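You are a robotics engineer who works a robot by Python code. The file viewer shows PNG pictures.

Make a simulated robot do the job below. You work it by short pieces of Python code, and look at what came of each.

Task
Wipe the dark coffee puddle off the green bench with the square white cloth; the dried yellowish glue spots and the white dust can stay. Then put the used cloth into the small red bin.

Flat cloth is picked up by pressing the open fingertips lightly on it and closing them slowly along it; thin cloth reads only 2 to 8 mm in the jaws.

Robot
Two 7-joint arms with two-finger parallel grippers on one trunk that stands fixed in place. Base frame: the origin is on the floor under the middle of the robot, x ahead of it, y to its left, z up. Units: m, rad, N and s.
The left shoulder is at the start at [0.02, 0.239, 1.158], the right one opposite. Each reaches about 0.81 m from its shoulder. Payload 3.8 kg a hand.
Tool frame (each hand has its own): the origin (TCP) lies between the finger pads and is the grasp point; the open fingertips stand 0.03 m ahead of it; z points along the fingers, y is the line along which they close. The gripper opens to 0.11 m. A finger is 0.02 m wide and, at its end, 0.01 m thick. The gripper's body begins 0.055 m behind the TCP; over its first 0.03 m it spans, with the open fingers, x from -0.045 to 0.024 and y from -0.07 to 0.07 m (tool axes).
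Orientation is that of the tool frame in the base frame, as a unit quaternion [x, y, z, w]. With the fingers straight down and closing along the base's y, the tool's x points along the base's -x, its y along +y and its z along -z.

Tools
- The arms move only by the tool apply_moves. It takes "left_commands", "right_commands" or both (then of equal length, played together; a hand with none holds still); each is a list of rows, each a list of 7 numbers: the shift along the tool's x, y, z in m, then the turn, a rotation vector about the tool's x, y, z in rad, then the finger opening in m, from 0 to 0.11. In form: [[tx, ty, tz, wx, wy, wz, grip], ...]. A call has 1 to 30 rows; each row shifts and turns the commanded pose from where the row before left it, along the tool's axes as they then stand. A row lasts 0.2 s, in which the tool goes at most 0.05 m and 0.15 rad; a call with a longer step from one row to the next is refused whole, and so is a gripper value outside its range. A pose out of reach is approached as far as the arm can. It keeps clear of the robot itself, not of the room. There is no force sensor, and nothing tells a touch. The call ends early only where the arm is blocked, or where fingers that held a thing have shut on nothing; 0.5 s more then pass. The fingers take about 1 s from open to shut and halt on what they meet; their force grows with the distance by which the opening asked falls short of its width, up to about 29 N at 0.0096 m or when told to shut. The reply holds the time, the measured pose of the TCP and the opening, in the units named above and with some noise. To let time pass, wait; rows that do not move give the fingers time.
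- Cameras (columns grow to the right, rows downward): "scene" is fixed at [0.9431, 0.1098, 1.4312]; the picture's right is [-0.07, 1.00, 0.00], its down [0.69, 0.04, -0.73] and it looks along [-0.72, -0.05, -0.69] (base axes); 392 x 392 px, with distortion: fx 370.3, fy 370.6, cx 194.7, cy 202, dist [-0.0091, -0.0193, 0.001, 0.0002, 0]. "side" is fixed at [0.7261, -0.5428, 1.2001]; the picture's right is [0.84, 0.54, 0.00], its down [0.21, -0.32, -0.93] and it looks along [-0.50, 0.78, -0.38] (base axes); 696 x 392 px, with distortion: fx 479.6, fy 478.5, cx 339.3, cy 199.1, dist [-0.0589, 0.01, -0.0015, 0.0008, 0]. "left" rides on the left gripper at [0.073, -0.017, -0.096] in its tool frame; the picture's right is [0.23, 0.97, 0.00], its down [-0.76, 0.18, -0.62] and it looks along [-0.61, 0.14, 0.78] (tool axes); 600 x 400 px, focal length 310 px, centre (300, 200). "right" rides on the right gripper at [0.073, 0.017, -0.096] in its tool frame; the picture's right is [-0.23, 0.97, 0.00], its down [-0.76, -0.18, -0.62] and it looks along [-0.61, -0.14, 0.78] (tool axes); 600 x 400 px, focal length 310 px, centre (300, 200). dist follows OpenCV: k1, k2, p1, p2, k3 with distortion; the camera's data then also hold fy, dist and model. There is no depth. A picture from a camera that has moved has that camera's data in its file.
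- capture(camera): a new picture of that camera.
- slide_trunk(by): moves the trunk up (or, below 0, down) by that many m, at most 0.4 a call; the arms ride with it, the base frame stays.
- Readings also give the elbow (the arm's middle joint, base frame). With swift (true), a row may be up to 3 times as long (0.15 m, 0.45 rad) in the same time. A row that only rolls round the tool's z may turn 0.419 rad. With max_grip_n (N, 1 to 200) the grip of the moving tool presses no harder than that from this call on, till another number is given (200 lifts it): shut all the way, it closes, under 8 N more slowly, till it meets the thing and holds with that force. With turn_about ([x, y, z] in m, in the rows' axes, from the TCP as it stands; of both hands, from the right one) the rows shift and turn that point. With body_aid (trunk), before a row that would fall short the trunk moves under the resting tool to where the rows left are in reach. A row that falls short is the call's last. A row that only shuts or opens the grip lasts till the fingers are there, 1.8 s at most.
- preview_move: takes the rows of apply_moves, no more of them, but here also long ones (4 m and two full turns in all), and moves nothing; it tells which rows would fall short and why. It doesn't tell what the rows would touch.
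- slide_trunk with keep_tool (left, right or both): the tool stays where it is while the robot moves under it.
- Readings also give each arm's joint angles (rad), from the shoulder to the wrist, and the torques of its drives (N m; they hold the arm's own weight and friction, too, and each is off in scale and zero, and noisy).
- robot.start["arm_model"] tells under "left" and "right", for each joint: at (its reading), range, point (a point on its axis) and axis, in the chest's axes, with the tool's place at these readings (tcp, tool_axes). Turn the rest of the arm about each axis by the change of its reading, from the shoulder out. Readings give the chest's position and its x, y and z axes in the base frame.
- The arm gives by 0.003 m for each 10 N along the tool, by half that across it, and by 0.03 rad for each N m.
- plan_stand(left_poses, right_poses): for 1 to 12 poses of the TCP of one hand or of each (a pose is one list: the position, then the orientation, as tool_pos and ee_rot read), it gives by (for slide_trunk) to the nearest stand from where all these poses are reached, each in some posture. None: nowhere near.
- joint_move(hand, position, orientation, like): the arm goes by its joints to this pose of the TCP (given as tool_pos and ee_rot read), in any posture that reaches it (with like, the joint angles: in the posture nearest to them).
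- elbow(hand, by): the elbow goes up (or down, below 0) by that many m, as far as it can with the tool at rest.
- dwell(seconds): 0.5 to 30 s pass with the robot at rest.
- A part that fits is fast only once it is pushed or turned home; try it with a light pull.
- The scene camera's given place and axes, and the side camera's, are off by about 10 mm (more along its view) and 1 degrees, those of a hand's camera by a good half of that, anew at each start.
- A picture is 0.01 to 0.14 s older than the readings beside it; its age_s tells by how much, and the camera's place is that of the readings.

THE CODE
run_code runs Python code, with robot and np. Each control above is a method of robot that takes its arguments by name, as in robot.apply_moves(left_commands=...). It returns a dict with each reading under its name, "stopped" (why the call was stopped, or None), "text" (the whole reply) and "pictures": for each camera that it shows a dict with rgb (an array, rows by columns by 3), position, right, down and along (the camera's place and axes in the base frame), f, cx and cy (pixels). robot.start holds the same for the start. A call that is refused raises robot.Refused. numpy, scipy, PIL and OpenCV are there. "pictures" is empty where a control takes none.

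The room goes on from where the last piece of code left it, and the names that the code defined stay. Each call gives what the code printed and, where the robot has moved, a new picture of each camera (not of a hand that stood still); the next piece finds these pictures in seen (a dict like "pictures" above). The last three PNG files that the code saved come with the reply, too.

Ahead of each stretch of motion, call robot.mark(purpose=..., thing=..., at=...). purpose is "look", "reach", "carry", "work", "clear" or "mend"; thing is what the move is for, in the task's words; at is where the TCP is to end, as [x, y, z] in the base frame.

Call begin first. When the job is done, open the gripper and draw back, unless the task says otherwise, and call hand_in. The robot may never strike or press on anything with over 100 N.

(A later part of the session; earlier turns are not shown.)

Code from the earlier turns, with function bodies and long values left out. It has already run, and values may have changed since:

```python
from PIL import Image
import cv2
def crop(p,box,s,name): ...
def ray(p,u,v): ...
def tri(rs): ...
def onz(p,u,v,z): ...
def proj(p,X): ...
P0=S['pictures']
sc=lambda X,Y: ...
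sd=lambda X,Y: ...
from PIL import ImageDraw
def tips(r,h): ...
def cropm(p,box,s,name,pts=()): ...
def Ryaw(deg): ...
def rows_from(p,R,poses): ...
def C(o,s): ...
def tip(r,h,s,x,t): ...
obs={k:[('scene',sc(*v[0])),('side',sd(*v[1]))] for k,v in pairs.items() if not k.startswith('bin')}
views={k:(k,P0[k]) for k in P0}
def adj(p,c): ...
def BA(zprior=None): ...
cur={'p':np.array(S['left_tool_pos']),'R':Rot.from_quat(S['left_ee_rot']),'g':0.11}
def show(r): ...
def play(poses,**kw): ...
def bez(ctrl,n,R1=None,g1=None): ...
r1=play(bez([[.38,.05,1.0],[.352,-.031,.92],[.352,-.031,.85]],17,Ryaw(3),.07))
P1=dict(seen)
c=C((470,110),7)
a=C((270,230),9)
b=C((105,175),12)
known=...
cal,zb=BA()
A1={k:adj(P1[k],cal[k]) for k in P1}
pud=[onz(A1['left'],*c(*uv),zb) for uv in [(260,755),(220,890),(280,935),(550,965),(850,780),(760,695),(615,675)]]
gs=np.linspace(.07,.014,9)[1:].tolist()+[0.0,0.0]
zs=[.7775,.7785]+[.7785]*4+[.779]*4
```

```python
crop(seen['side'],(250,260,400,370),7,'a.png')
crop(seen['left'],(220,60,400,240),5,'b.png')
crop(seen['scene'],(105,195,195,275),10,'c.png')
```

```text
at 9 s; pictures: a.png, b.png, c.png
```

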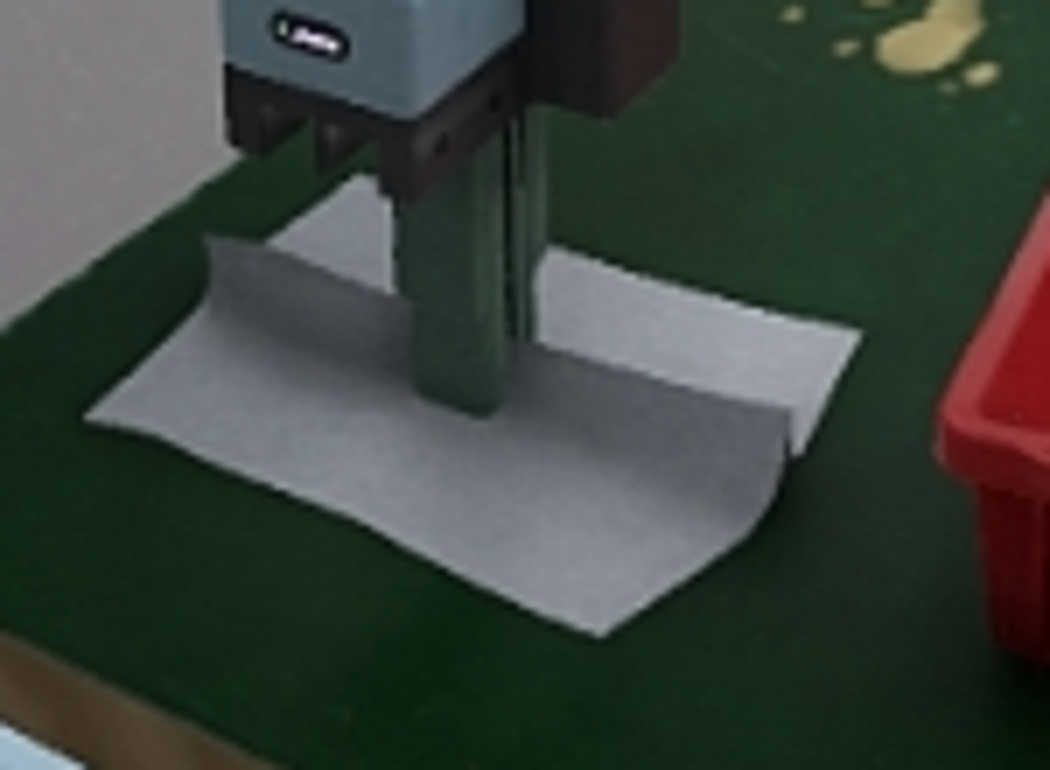

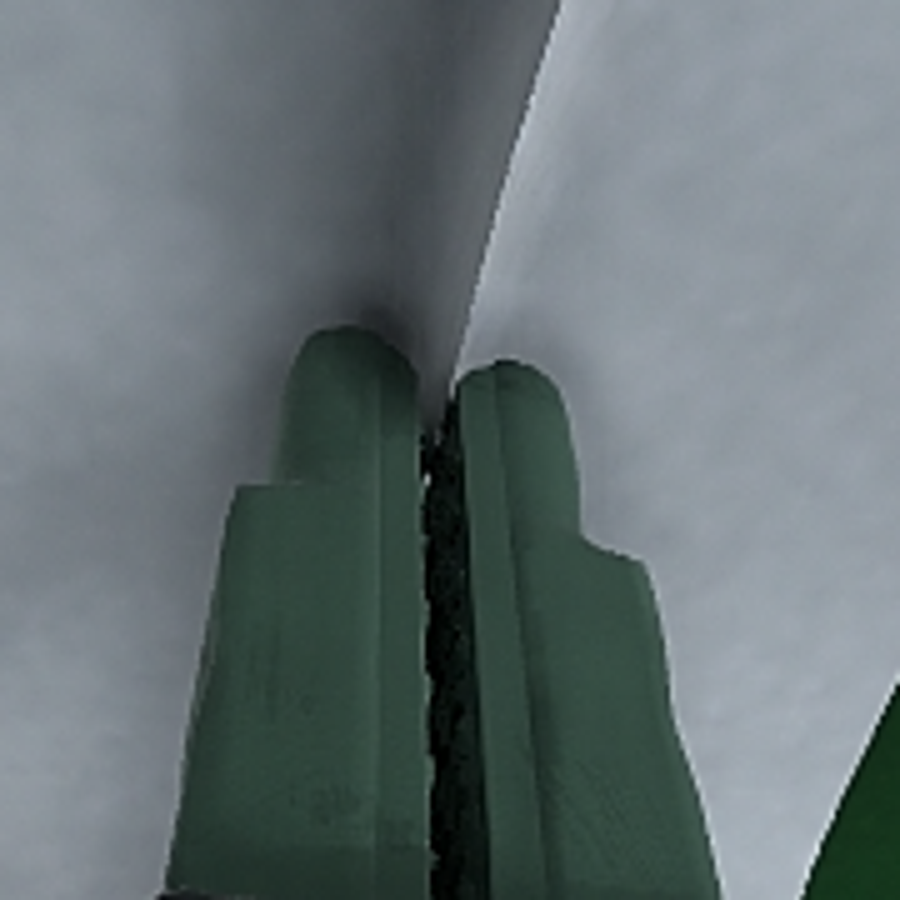

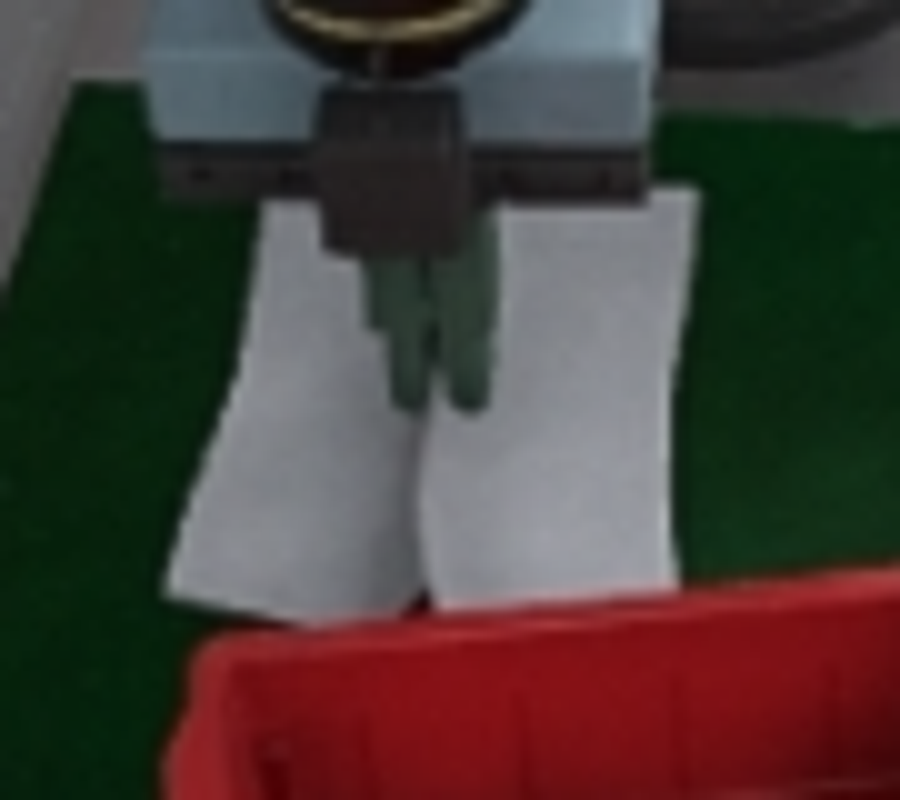

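```python
robot.mark(purpose='carry',thing='square white cloth',at=[.368,.14,.815])
r4=play(bez([[.352,-.031,.84],[.345,.06,.835],[.368,.14,.815]],11))
crop(robot.capture(camera='side')['pictures']['side'],(300,190,480,320),6,'a.png')
```

```text
t 11.9 stop None pos [0.3677, 0.1395, 0.8154] cmd [0.368 0.14  0.815] rot [-0.026, 1.0, -0.001, 0.003] w 0.0017 
  tq [16.87, -0.2, 4.97, 0.86, -0.03, 0.04, -0.14] q [1.377, 0.651, -1.84, 1.972, -1.876, 1.283, -1.702] chest [-0.0001, 0.0006, 1.1576]
at 12 s; pictures: scene, left, side, a.png
```

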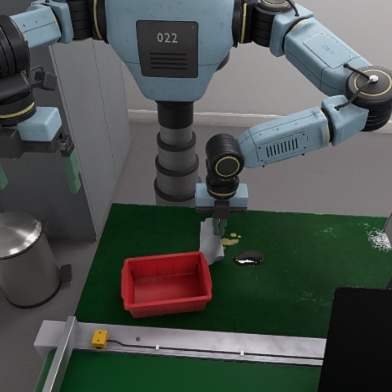

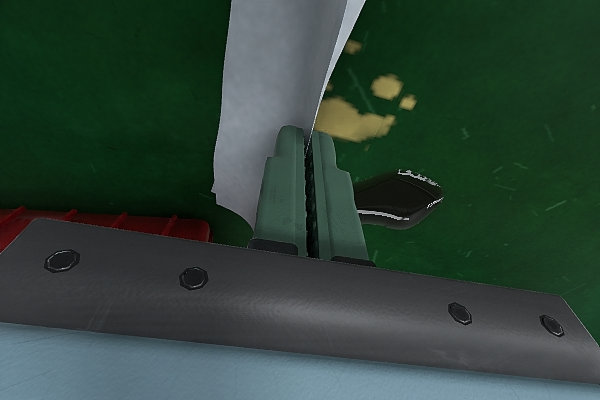

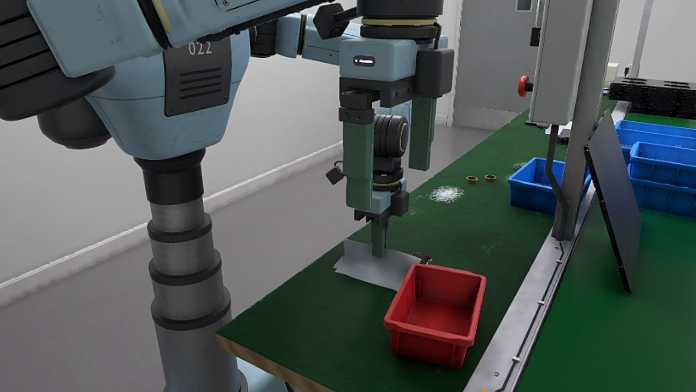

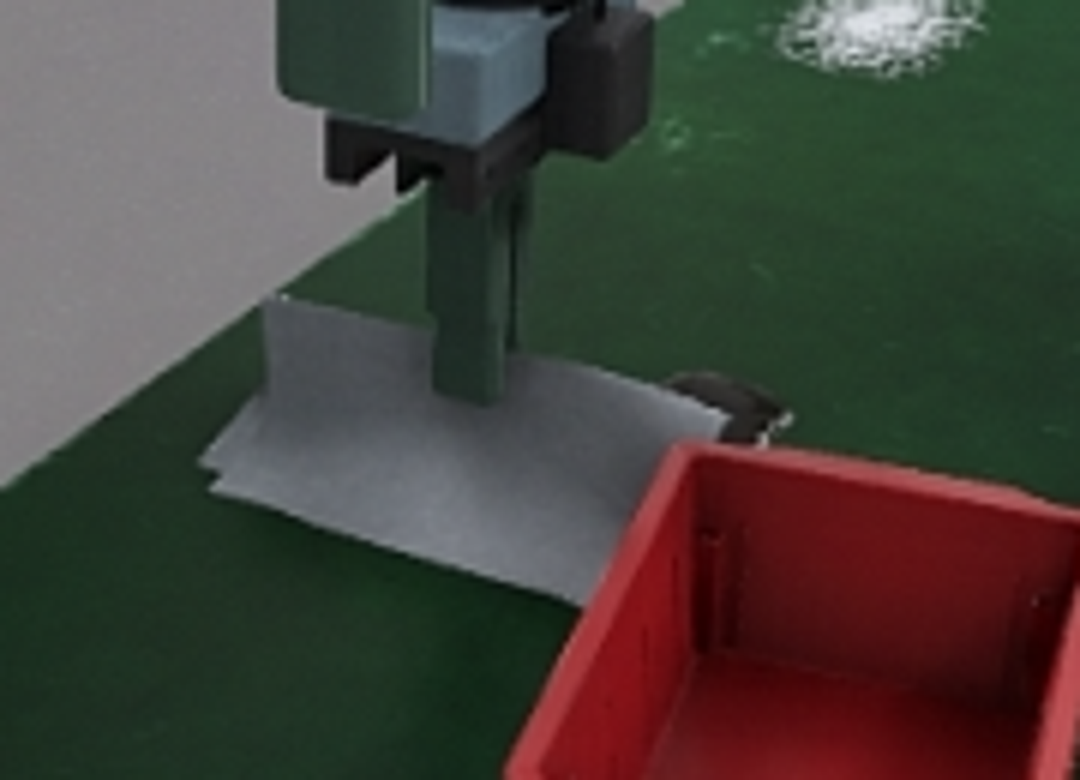

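```python
robot.mark(purpose='work',thing='dark coffee puddle',at=[.409,.315,.7795])
pts=[(.372,.143,.811),(.382,.149,.800),(.393,.156,.788),(.402,.163,.781),(.408,.171,.7795),(.411,.180,.7795)]+[(.410,y,.7795) for y in np.arange(.19,.311,.01)]+[(.409,.315,.7795)]
r5=play([(np.array(p),cur['R'],0.0) for p in pts])
crop(robot.capture(camera='side')['pictures']['side'],(350,180,530,300),6,'a.png')
crop(robot.capture(camera='scene')['pictures']['scene'],(200,200,340,300),8,'b.png')
```

```text
t 16.2 stop None pos [0.4091, 0.3113, 0.7812] cmd [0.409  0.315  0.7795] rot [-0.025, 1.0, -0.003, 0.0] w 0.0017 
  tq [13.03, 3.91, 3.68, -0.72, -0.45, 1.0, -0.13] q [1.358, 0.995, -1.883, 1.77, -1.798, 1.114, -2.246] chest [-0.0003, 0.0, 1.1576]
at 16 s; pictures: scene, left, side, a.png, b.png
```

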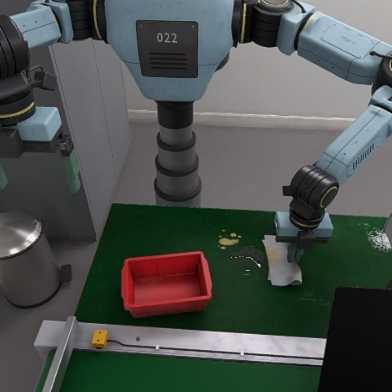

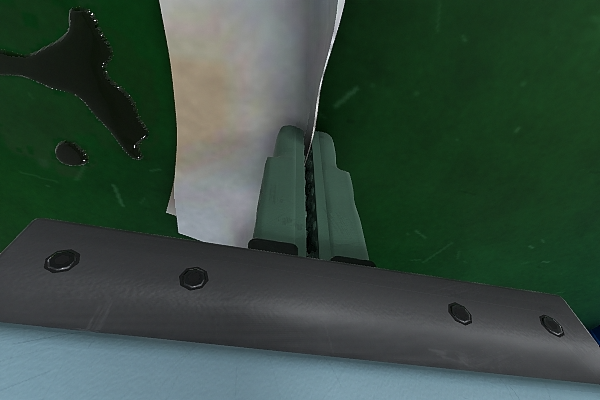

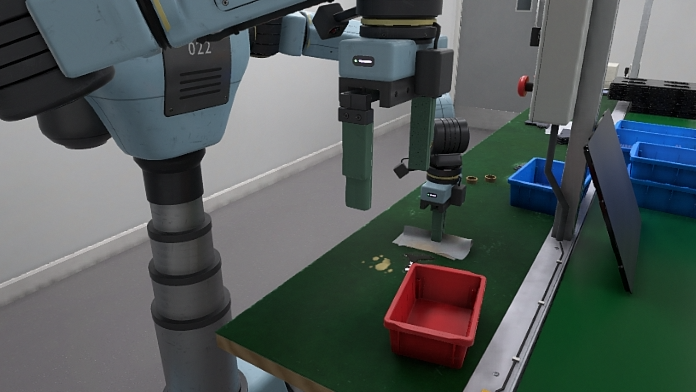

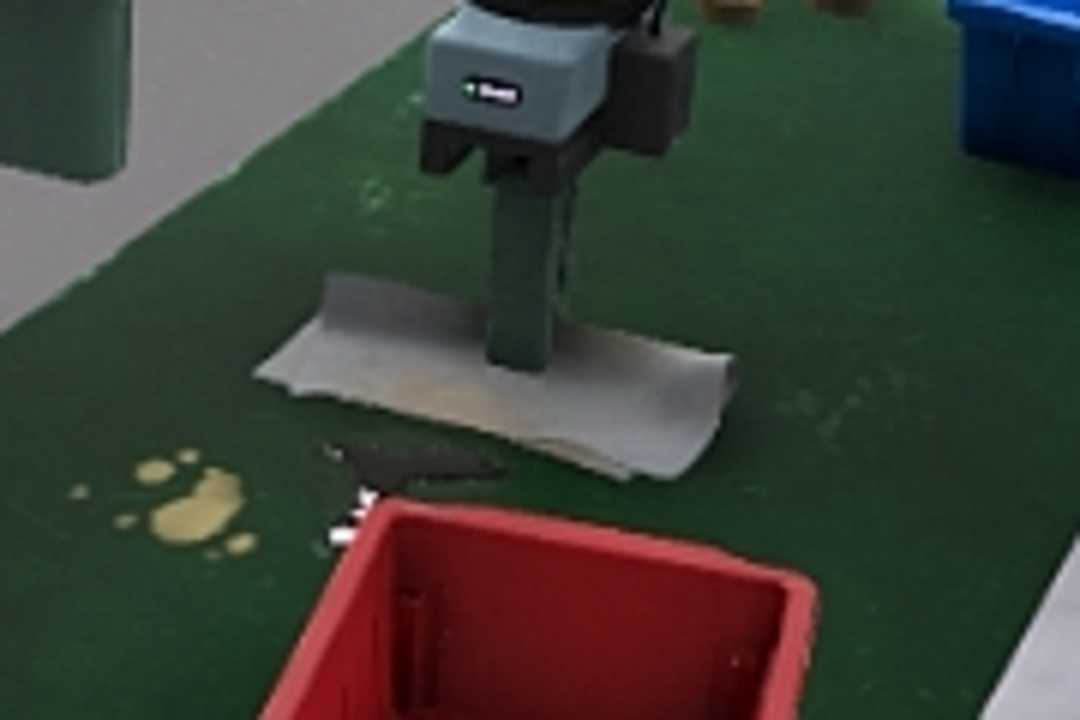

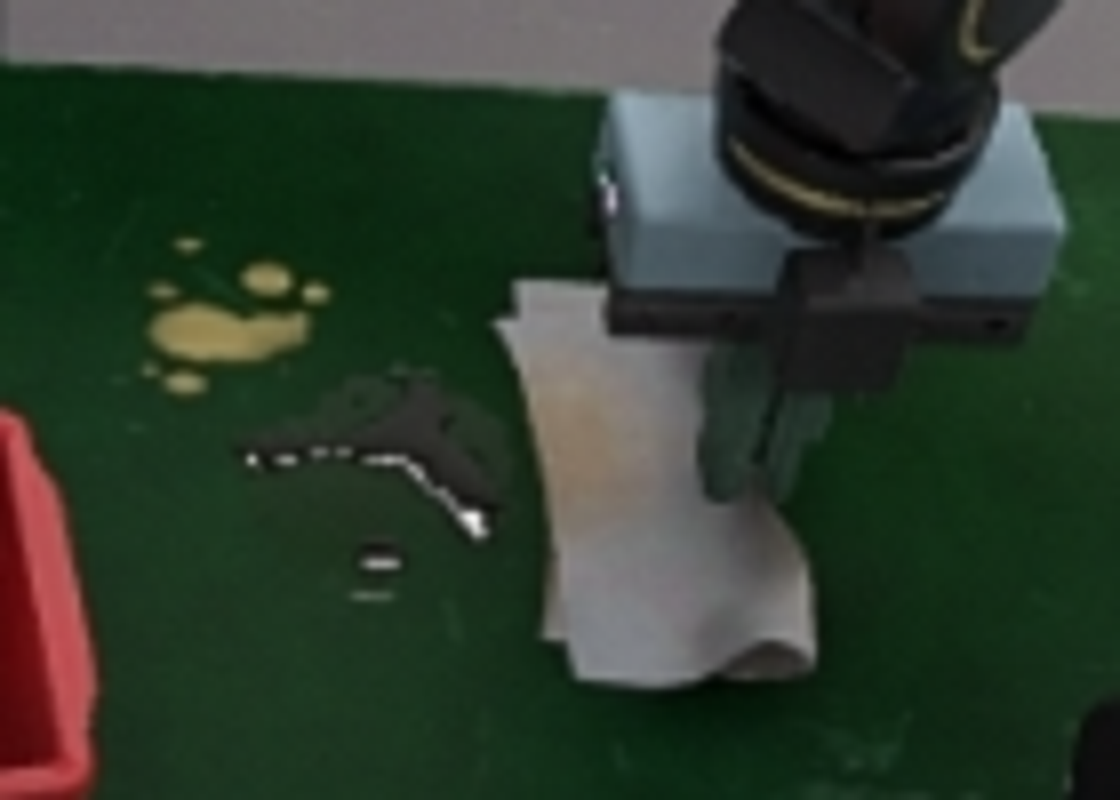

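```python
cal,zb=BA(0.749)
def projN(p,X):
    d=X-p['position'];z=d@p['along'];x=d@p['right']/z;y=d@p['down']/z
    if 'dist' in p:
        k1,k2,p1,p2,k3=p['dist'];r=x*x+y*y;q=1+k1*r+k2*r*r+k3*r**3
        x,y=x*q+2*p1*x*y+p2*(r+2*x*x),y*q+p1*(r+2*y*y)+2*p2*x*y
    return (p['cx']+p['f']*x).astype('f4'),(p['cy']+p.get('fy',p['f'])*y).astype('f4')
def avg(cam,n=6):
    ps=[robot.capture(camera=cam)['pictures'][cam] for _ in range(n)]
    p=dict(ps[-1]);p['rgb']=np.mean([q['rgb'] for q in ps],0).round().astype('u1');return p
def top(p,cam,name,gain=2.0,xr=(.30,.54),yr=(.10,.38),s=4000):
    p=adj(p,cal[cam]);xs=np.arange(*xr,1/s);ys=np.arange(*yr,1/s);Y,X=np.meshgrid(ys,xs)
    u,v=projN(p,np.stack([X,Y,np.full_like(X,zb)],-1))
    im=cv2.remap(p['rgb'],u,v,cv2.INTER_CUBIC);im=Image.fromarray(np.clip(im*float(gain),0,255).astype('u1'));d=ImageDraw.Draw(im)
    for x in np.arange(xr[0],xr[1],.02):
        d.text((2,(x-xr[0])*s-4),'%.2f'%x,fill='yellow')
        for y in np.arange(yr[0],yr[1],.02): d.ellipse([(y-yr[0])*s-1,(x-xr[0])*s-1,(y-yr[0])*s+1,(x-xr[0])*s+1],fill='yellow')
    for y in np.arange(yr[0],yr[1],.02): d.text(((y-yr[0])*s-10,4),'%.2f'%y,fill='yellow')
    im.save(name)
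top(avg('scene'),'scene','a.png');top(avg('left'),'left','b.png');top(P0['scene'],'scene','c.png')
```

```text
rms 0.428899353339304 max 2.6734393361158553 zb 0.7487728588499508 +- 0.0004668850244748189
benchcorner [ 0.2489 -0.1505  0.7487]
cl_nearR [ 0.2836 -0.108   0.7496]
cl_nearL [0.2744 0.0398 0.7494]
cl_farR [ 0.431  -0.1033  0.7495]
glue big [0.365  0.1575 0.7487]
glue1 [0.3403 0.1767 0.7488]
glue2 [0.3846 0.152  0.7488]
glue3 [0.3274 0.1521 0.7488]
glue4 [0.3448 0.1912 0.7487]
screw [ 0.6285 -0.0106  0.7495]
clip1 [0.6432 0.0296 0.7523]
clip2 [0.6432 0.1903 0.7519]
clip3 [0.6427 0.3507 0.7515]
screw2 [0.6271 0.4095 0.7497]
y1 [ 0.6323 -0.0804  0.7721]
y2 [ 0.6478 -0.0799  0.7722]
at 16 s; pictures: a.png, b.png, c.png
```

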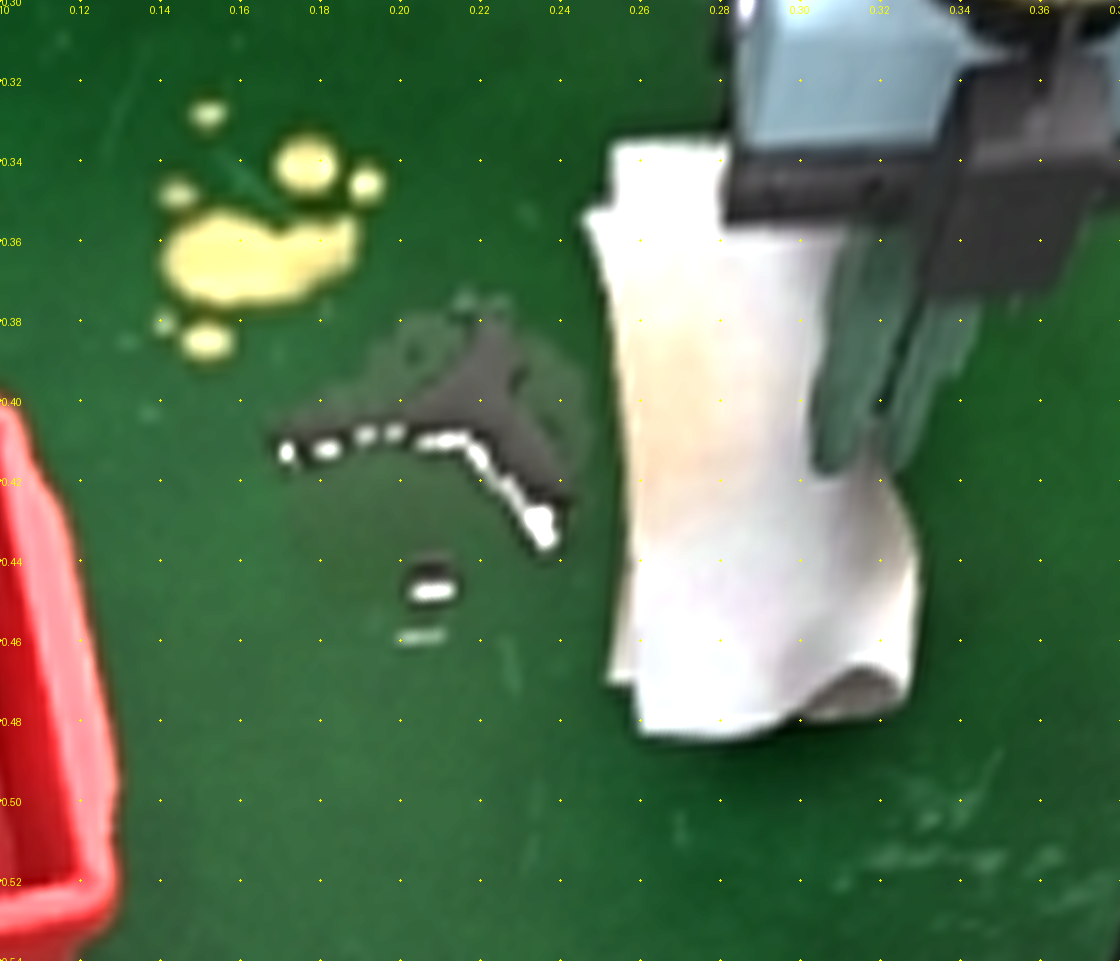

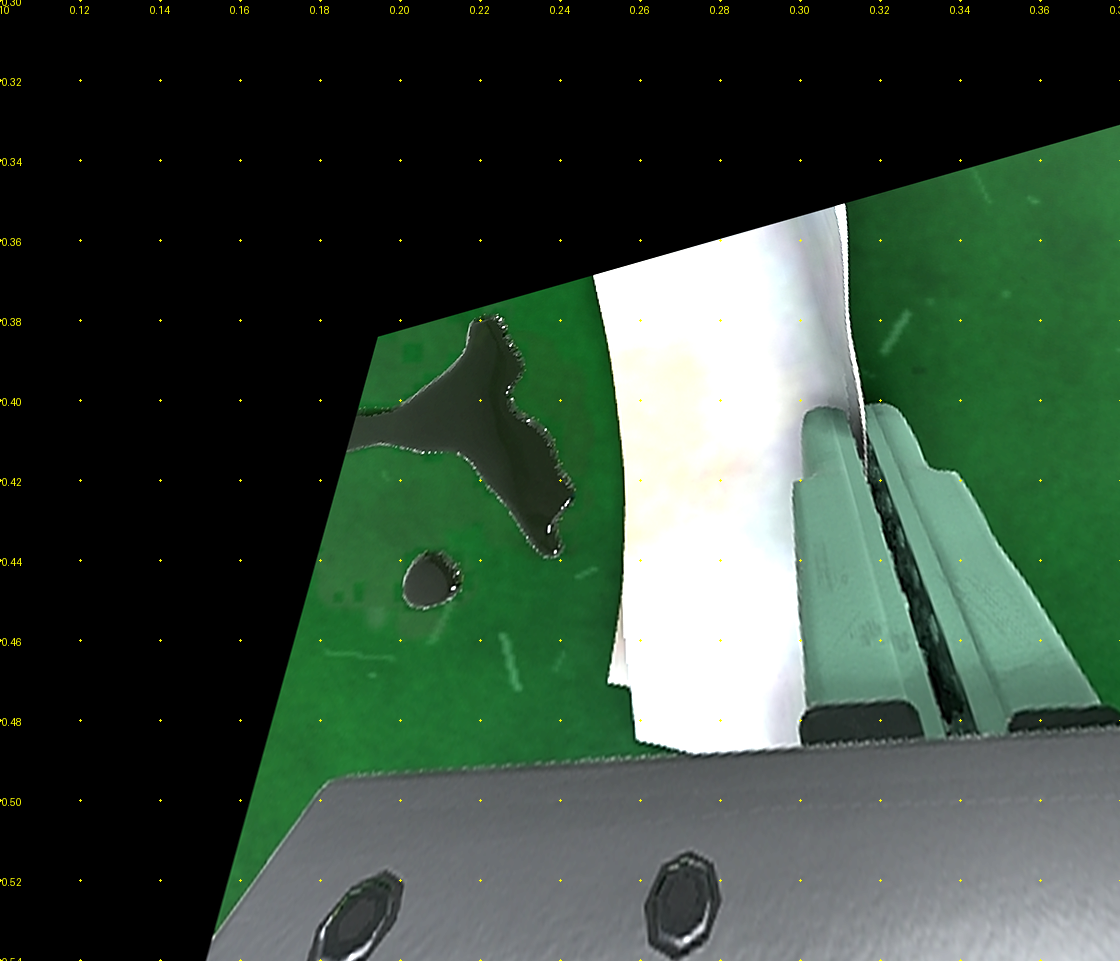

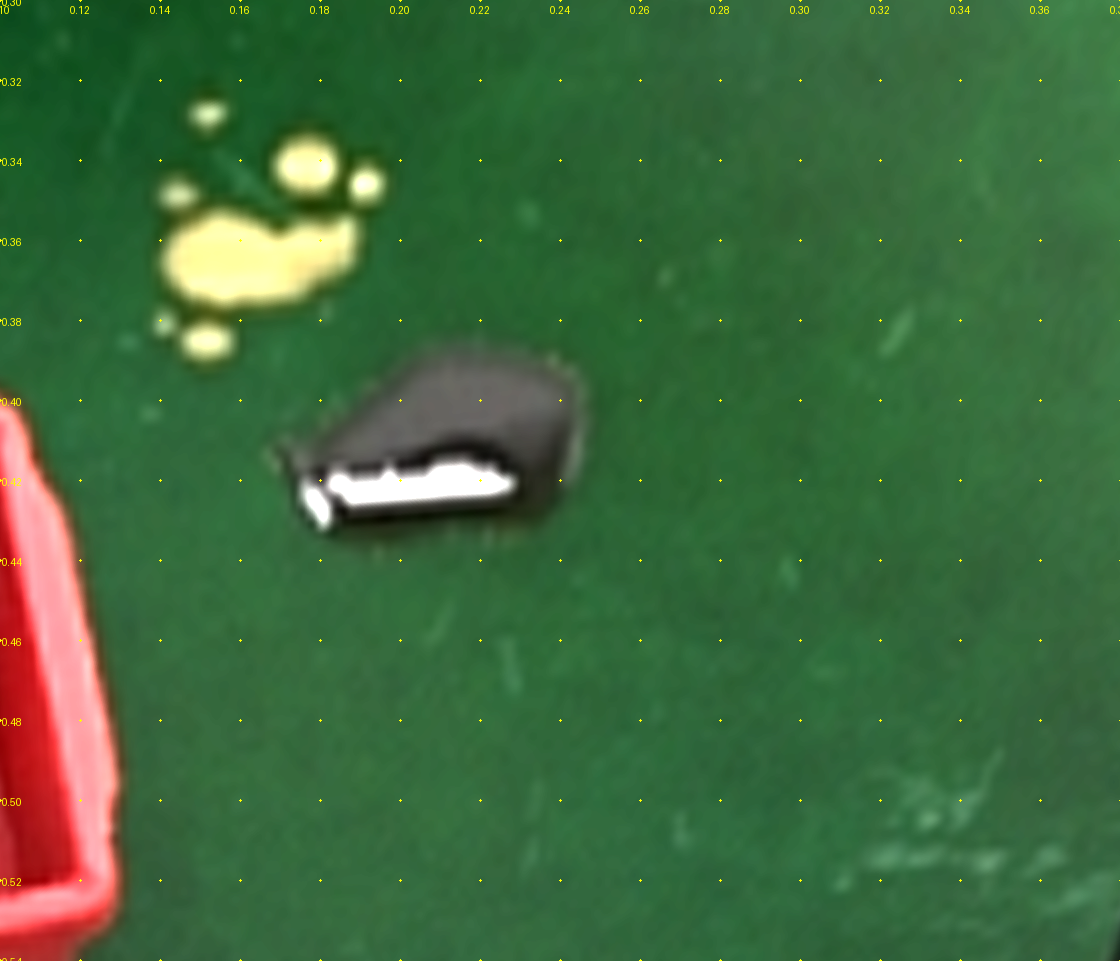

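```python
def stroke(way,step):
    W=np.array([cur['p']]+[np.array(w,float) for w in way]);L=np.r_[0,np.cumsum(np.linalg.norm(np.diff(W,axis=0),axis=1))]
    from scipy.interpolate import PchipInterpolator
    D=PchipInterpolator(L,W)(np.linspace(0,L[-1],600));M=np.r_[0,np.cumsum(np.linalg.norm(np.diff(D,axis=0),axis=1))]
    n=min(30,int(np.ceil(M[-1]/step))+1);v=np.ones(n);v[0]=v[-1]=.5;s=np.cumsum(v)/v.sum()*M[-1]
    return [(np.array([np.interp(t,M,D[:,k]) for k in range(3)]),cur['R'],cur['g']) for t in s]
robot.mark(purpose='work',thing='dark coffee puddle',at=[.412,.182,.780])
r6=play(stroke([[.400,.27,.780],[.396,.225,.780],[.402,.192,.780],[.412,.182,.780]],.007))
crop(robot.capture(camera='side')['pictures']['side'],(320,190,500,310),6,'a.png')
top(avg('scene'),'scene','b.png',1.5)
```

```text
t 20.9 stop None pos [0.4109, 0.1821, 0.782] cmd [0.412 0.182 0.78 ] rot [-0.026, 1.0, 0.003, -0.003] w 0.0017 
  tq [16.2, -0.63, 4.98, -0.02, -0.57, -1.05, -0.16] q [1.344, 0.689, -1.862, 1.773, -1.841, 1.194, -1.927] chest [0.0, -0.0002, 1.1576]
at 21 s; pictures: scene, left, side, a.png, b.png
```

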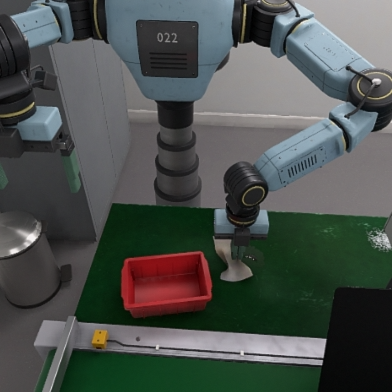

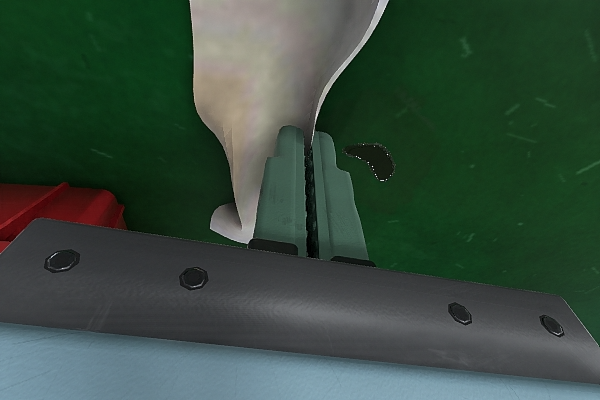

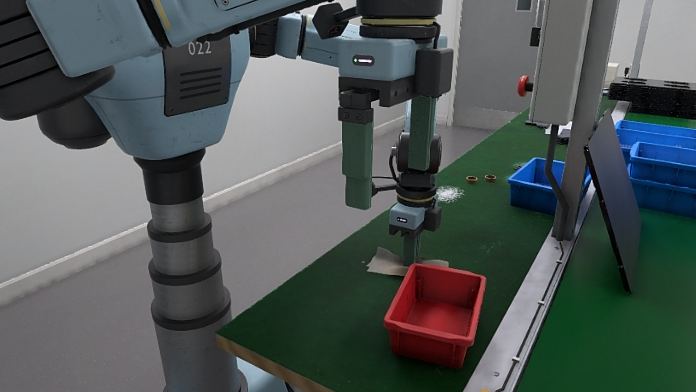

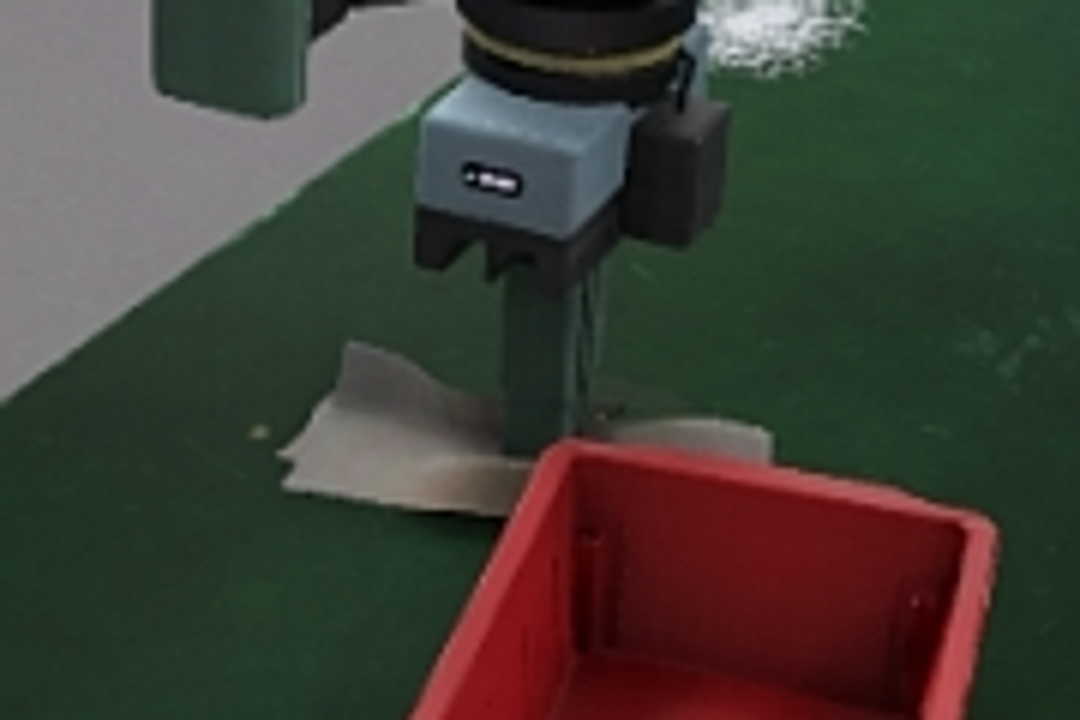

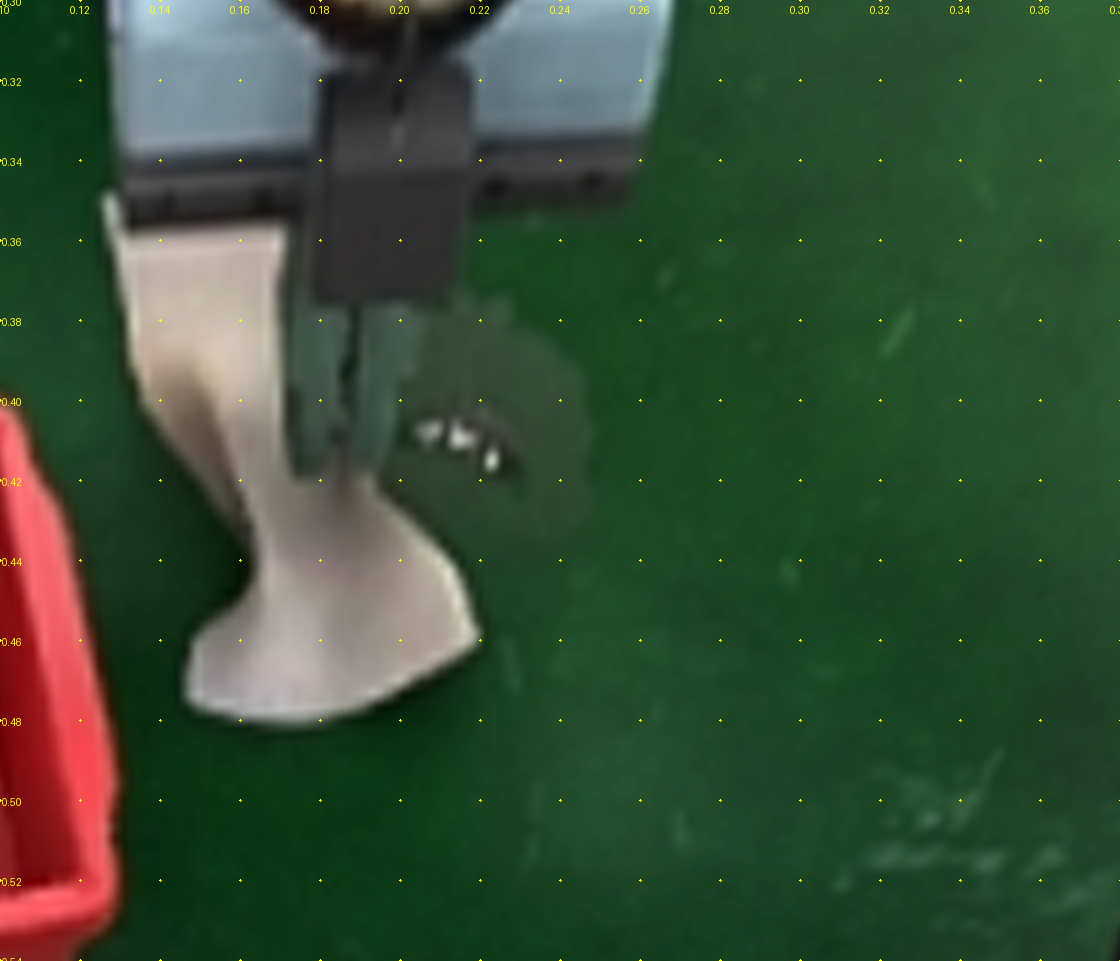

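```python
robot.mark(purpose='work',thing='dark coffee puddle',at=[.432,.312,.780])
r7=play(stroke([[.426,.188,.780],[.434,.21,.780],[.434,.26,.780],[.432,.312,.780]],.0055))
top(avg('scene'),'scene','a.png',2);top(avg('left'),'left','b.png',2)
```

```text
t 26.5 stop None pos [0.433, 0.3092, 0.7821] cmd [0.432 0.312 0.78 ] rot [-0.026, 1.0, -0.002, 0.0] w 0.0017 
  tq [15.2, 3.57, 3.73, -0.86, -0.43, 0.92, -0.11] q [1.344, 0.941, -1.847, 1.677, -1.765, 1.129, -2.293] chest [0.0004, -0.0005, 1.1576]
at 27 s; pictures: scene, left, side, a.png, b.png
```

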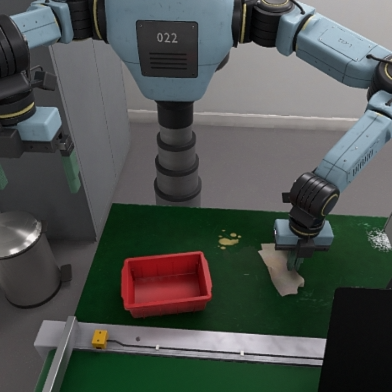

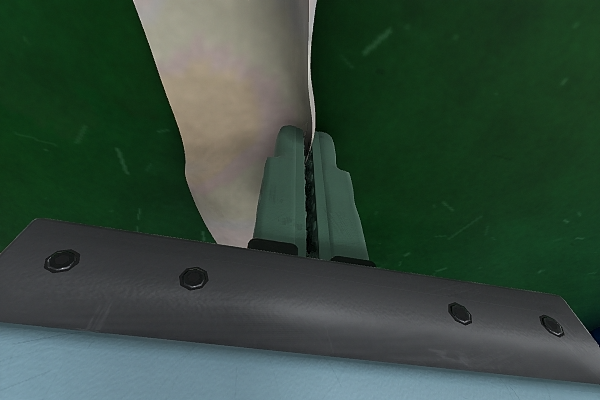

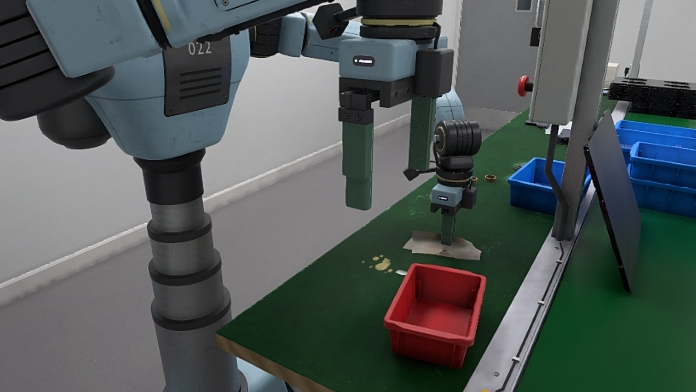

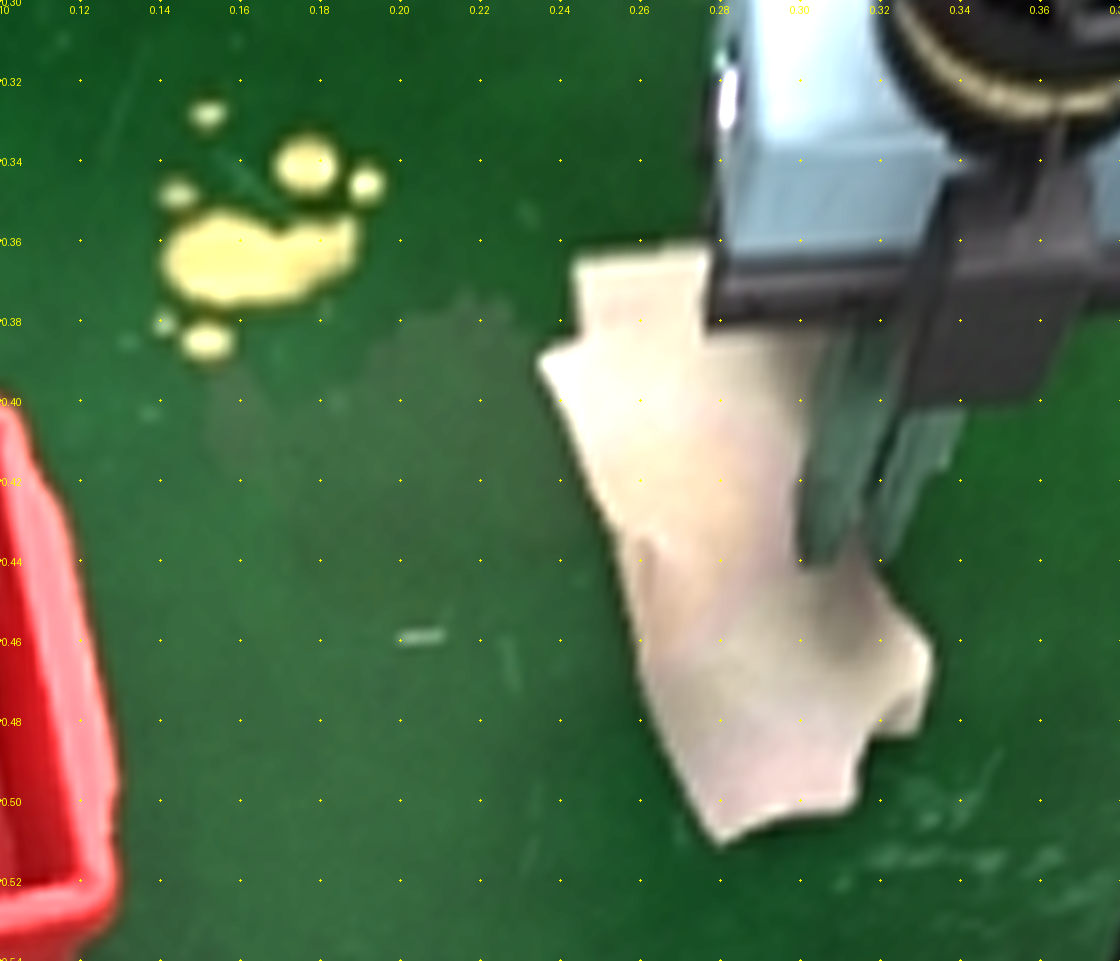

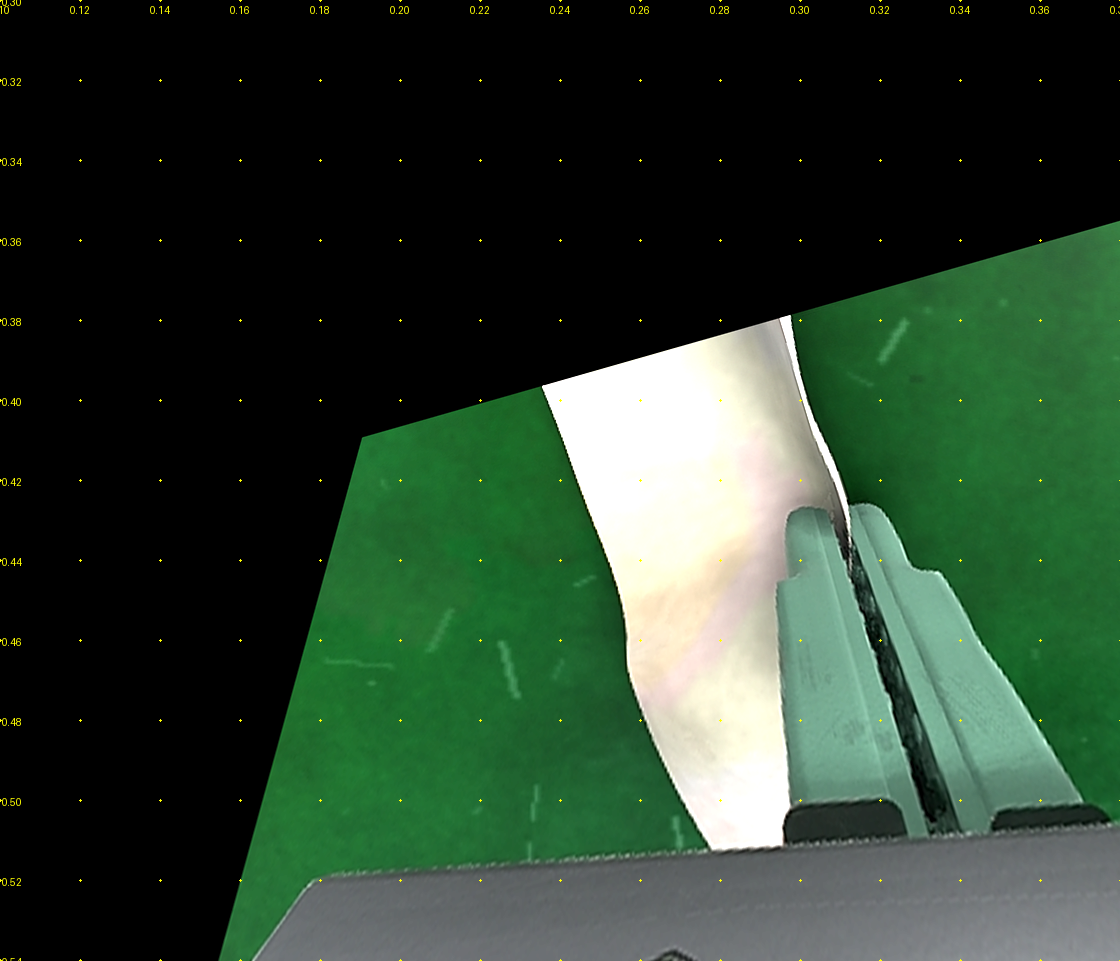

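```python
def rect(p,cam,xr=(.30,.54),yr=(.10,.38),s=4000):
    p=adj(p,cal[cam]);xs=np.arange(*xr,1/s);ys=np.arange(*yr,1/s);Y,X=np.meshgrid(ys,xs)
    u,v=projN(p,np.stack([X,Y,np.full_like(X,zb)],-1))
    return cv2.remap(p['rgb'].astype('f4'),u,v,cv2.INTER_CUBIC)
def at(im,x,y,r=16): i=int((x-.3)*4000);j=int((y-.1)*4000);return im[i-r:i+r,j-r:j+r].mean((0,1)).round(1)
s7=avg('scene');l7=avg('left');d7=avg('side')
R0=rect(P0['scene'],'scene');R7=rect(s7,'scene')
for nm,r in(('r5',r5),('r6',r6),('r7',r7)):
    if 'scene' in r['pictures']:
        im=rect(r['pictures']['scene'],'scene');print(nm,[at(im,*q) for q in[(.39,.207),(.40,.23),(.43,.2),(.405,.16),(.36,.22),(.48,.18)]])
print('r0',[at(R0,*q) for q in[(.39,.207),(.40,.23),(.43,.2),(.405,.16),(.36,.22),(.48,.18)]])
Image.fromarray(np.clip(128+8*(R7-R0),0,255).astype('u1')).save('a.png')
crop(d7,(350,220,500,300),7,'b.png')
L=rect(l7,'left');ratio=L[...,0]/(L[...,1]+1)
Image.fromarray(np.clip((ratio-.15)*700,0,255).astype('u1')).save('c.png')
```

```text
r0 [array([36.3, 45.4, 35. ], dtype=float32), array([51.7, 50.9, 48.7], dtype=float32), array([18.3, 21.8, 14.1], dtype=float32), array([23.5, 52.9, 29.5], dtype=float32), array([19.2, 49.3, 23.9], dtype=float32), array([27. , 53.4, 30.6], dtype=float32)]
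at 27 s; pictures: a.png, b.png, c.png
```

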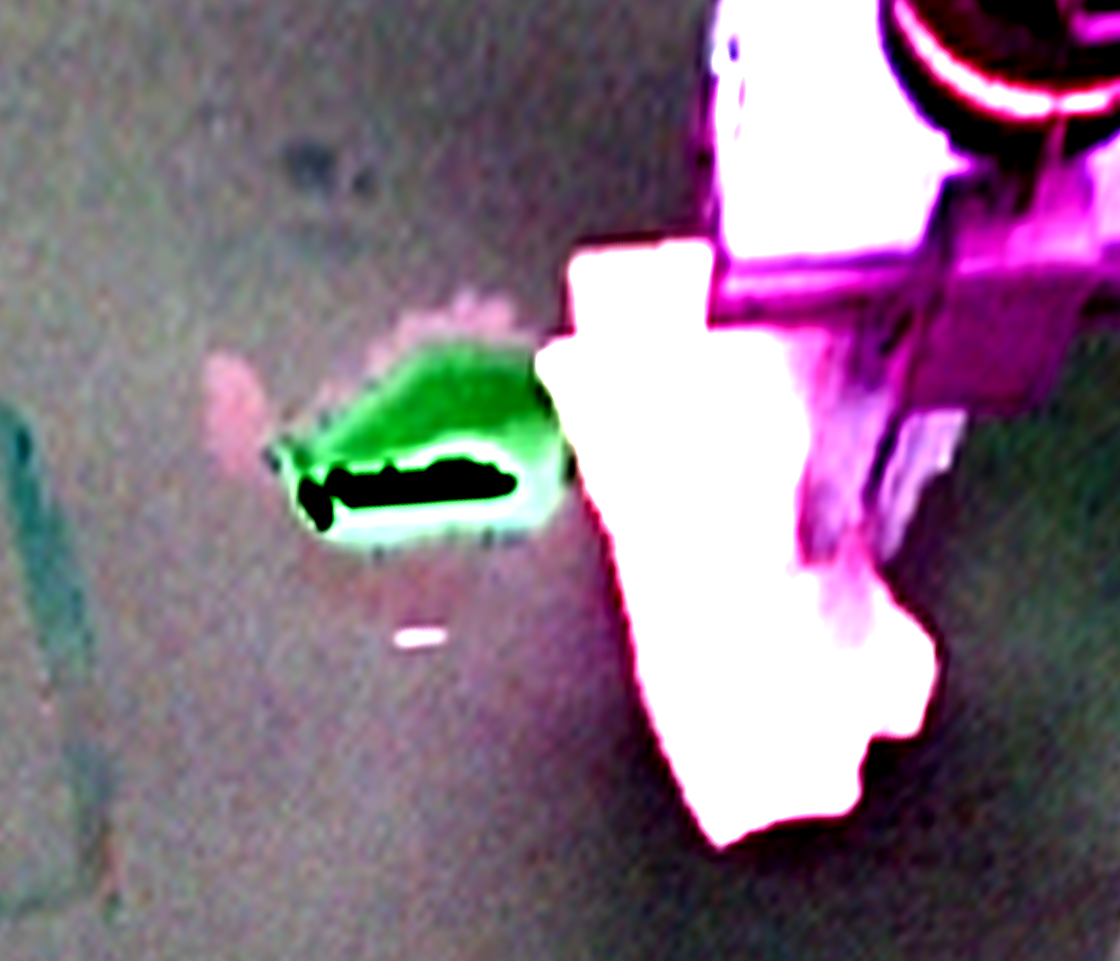

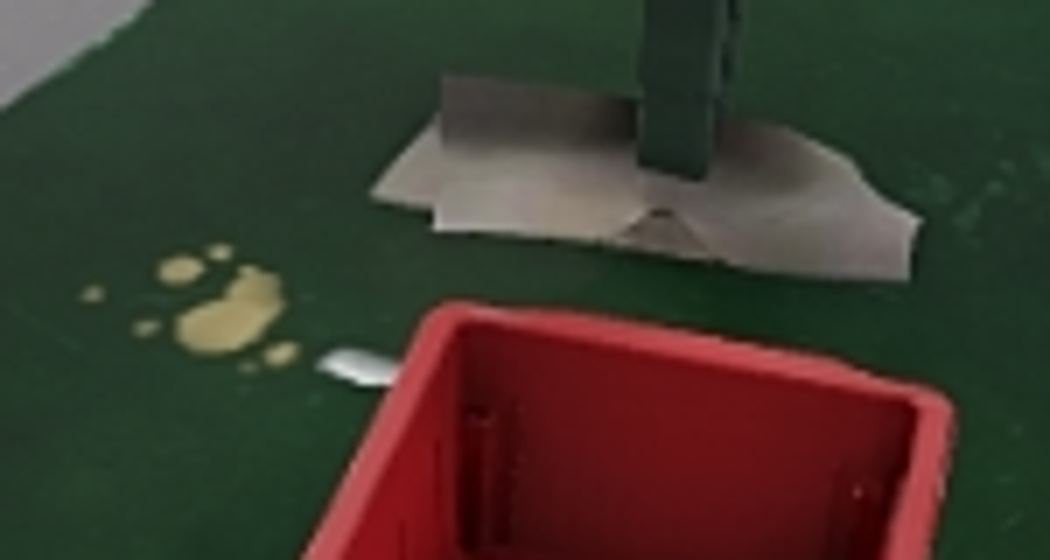

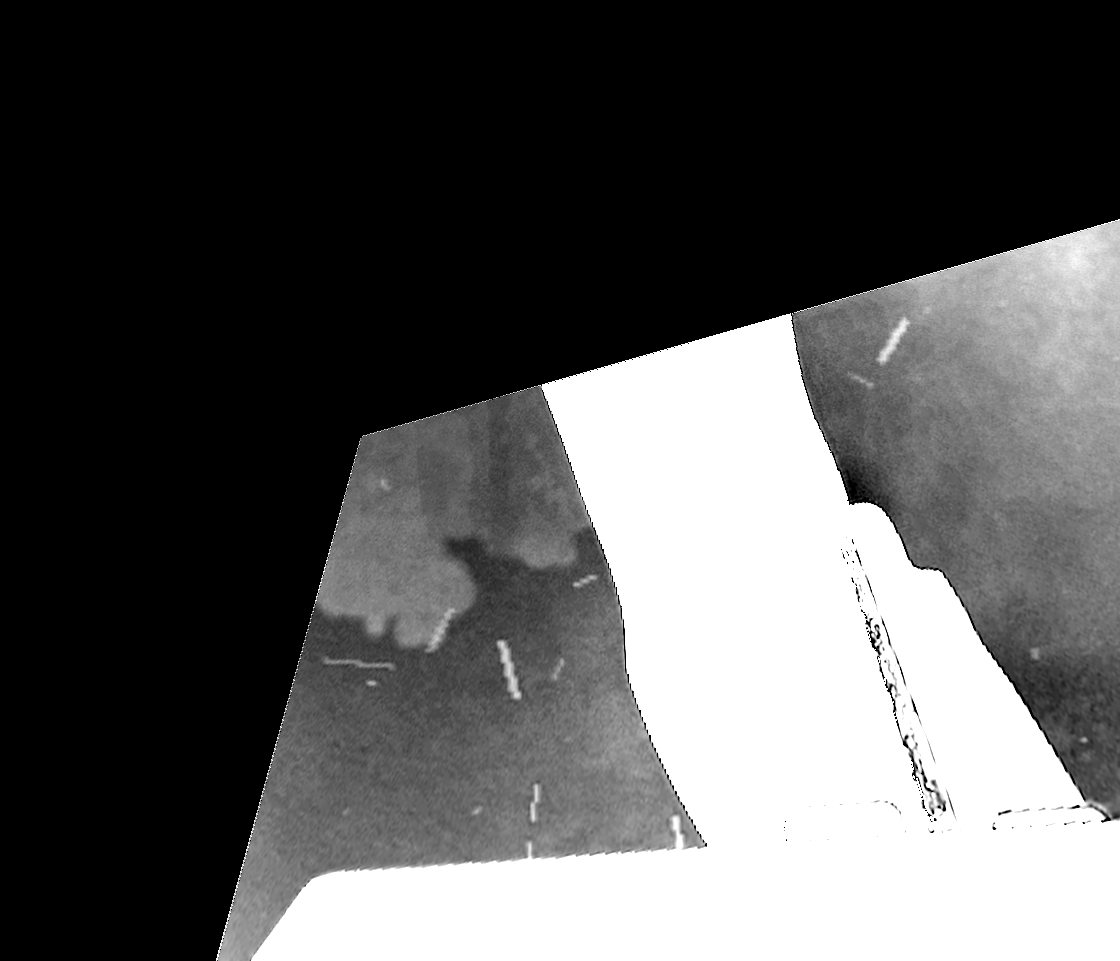

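```python
robot.mark(purpose='work',thing='dark coffee puddle',at=[.409,.168,.780])
r8=play(stroke([[.420,.275,.780],[.413,.235,.780],[.409,.168,.780]],.0055))
s8=avg('scene');l8=avg('left')
top(s8,'scene','a.png',2)
L=rect(l8,'left');ratio=L[...,0]/(L[...,1]+1)
Image.fromarray(np.clip((ratio-.15)*700,0,255).astype('u1')).save('c.png')
top(l8,'left','b.png',2.5)
```

```text
t 32.4 stop None pos [0.4113, 0.169, 0.7813] cmd [0.409 0.168 0.78 ] rot [-0.027, 1.0, 0.003, 0.001] w 0.0017 
  tq [13.97, -3.13, 4.04, 1.61, 0.53, -1.06, -0.13] q [1.34, 0.658, -1.854, 1.773, -1.855, 1.208, -1.89] chest [-0.0007, -0.001, 1.1566]
at 32 s; pictures: scene, left, side, a.png, c.png, b.png
```

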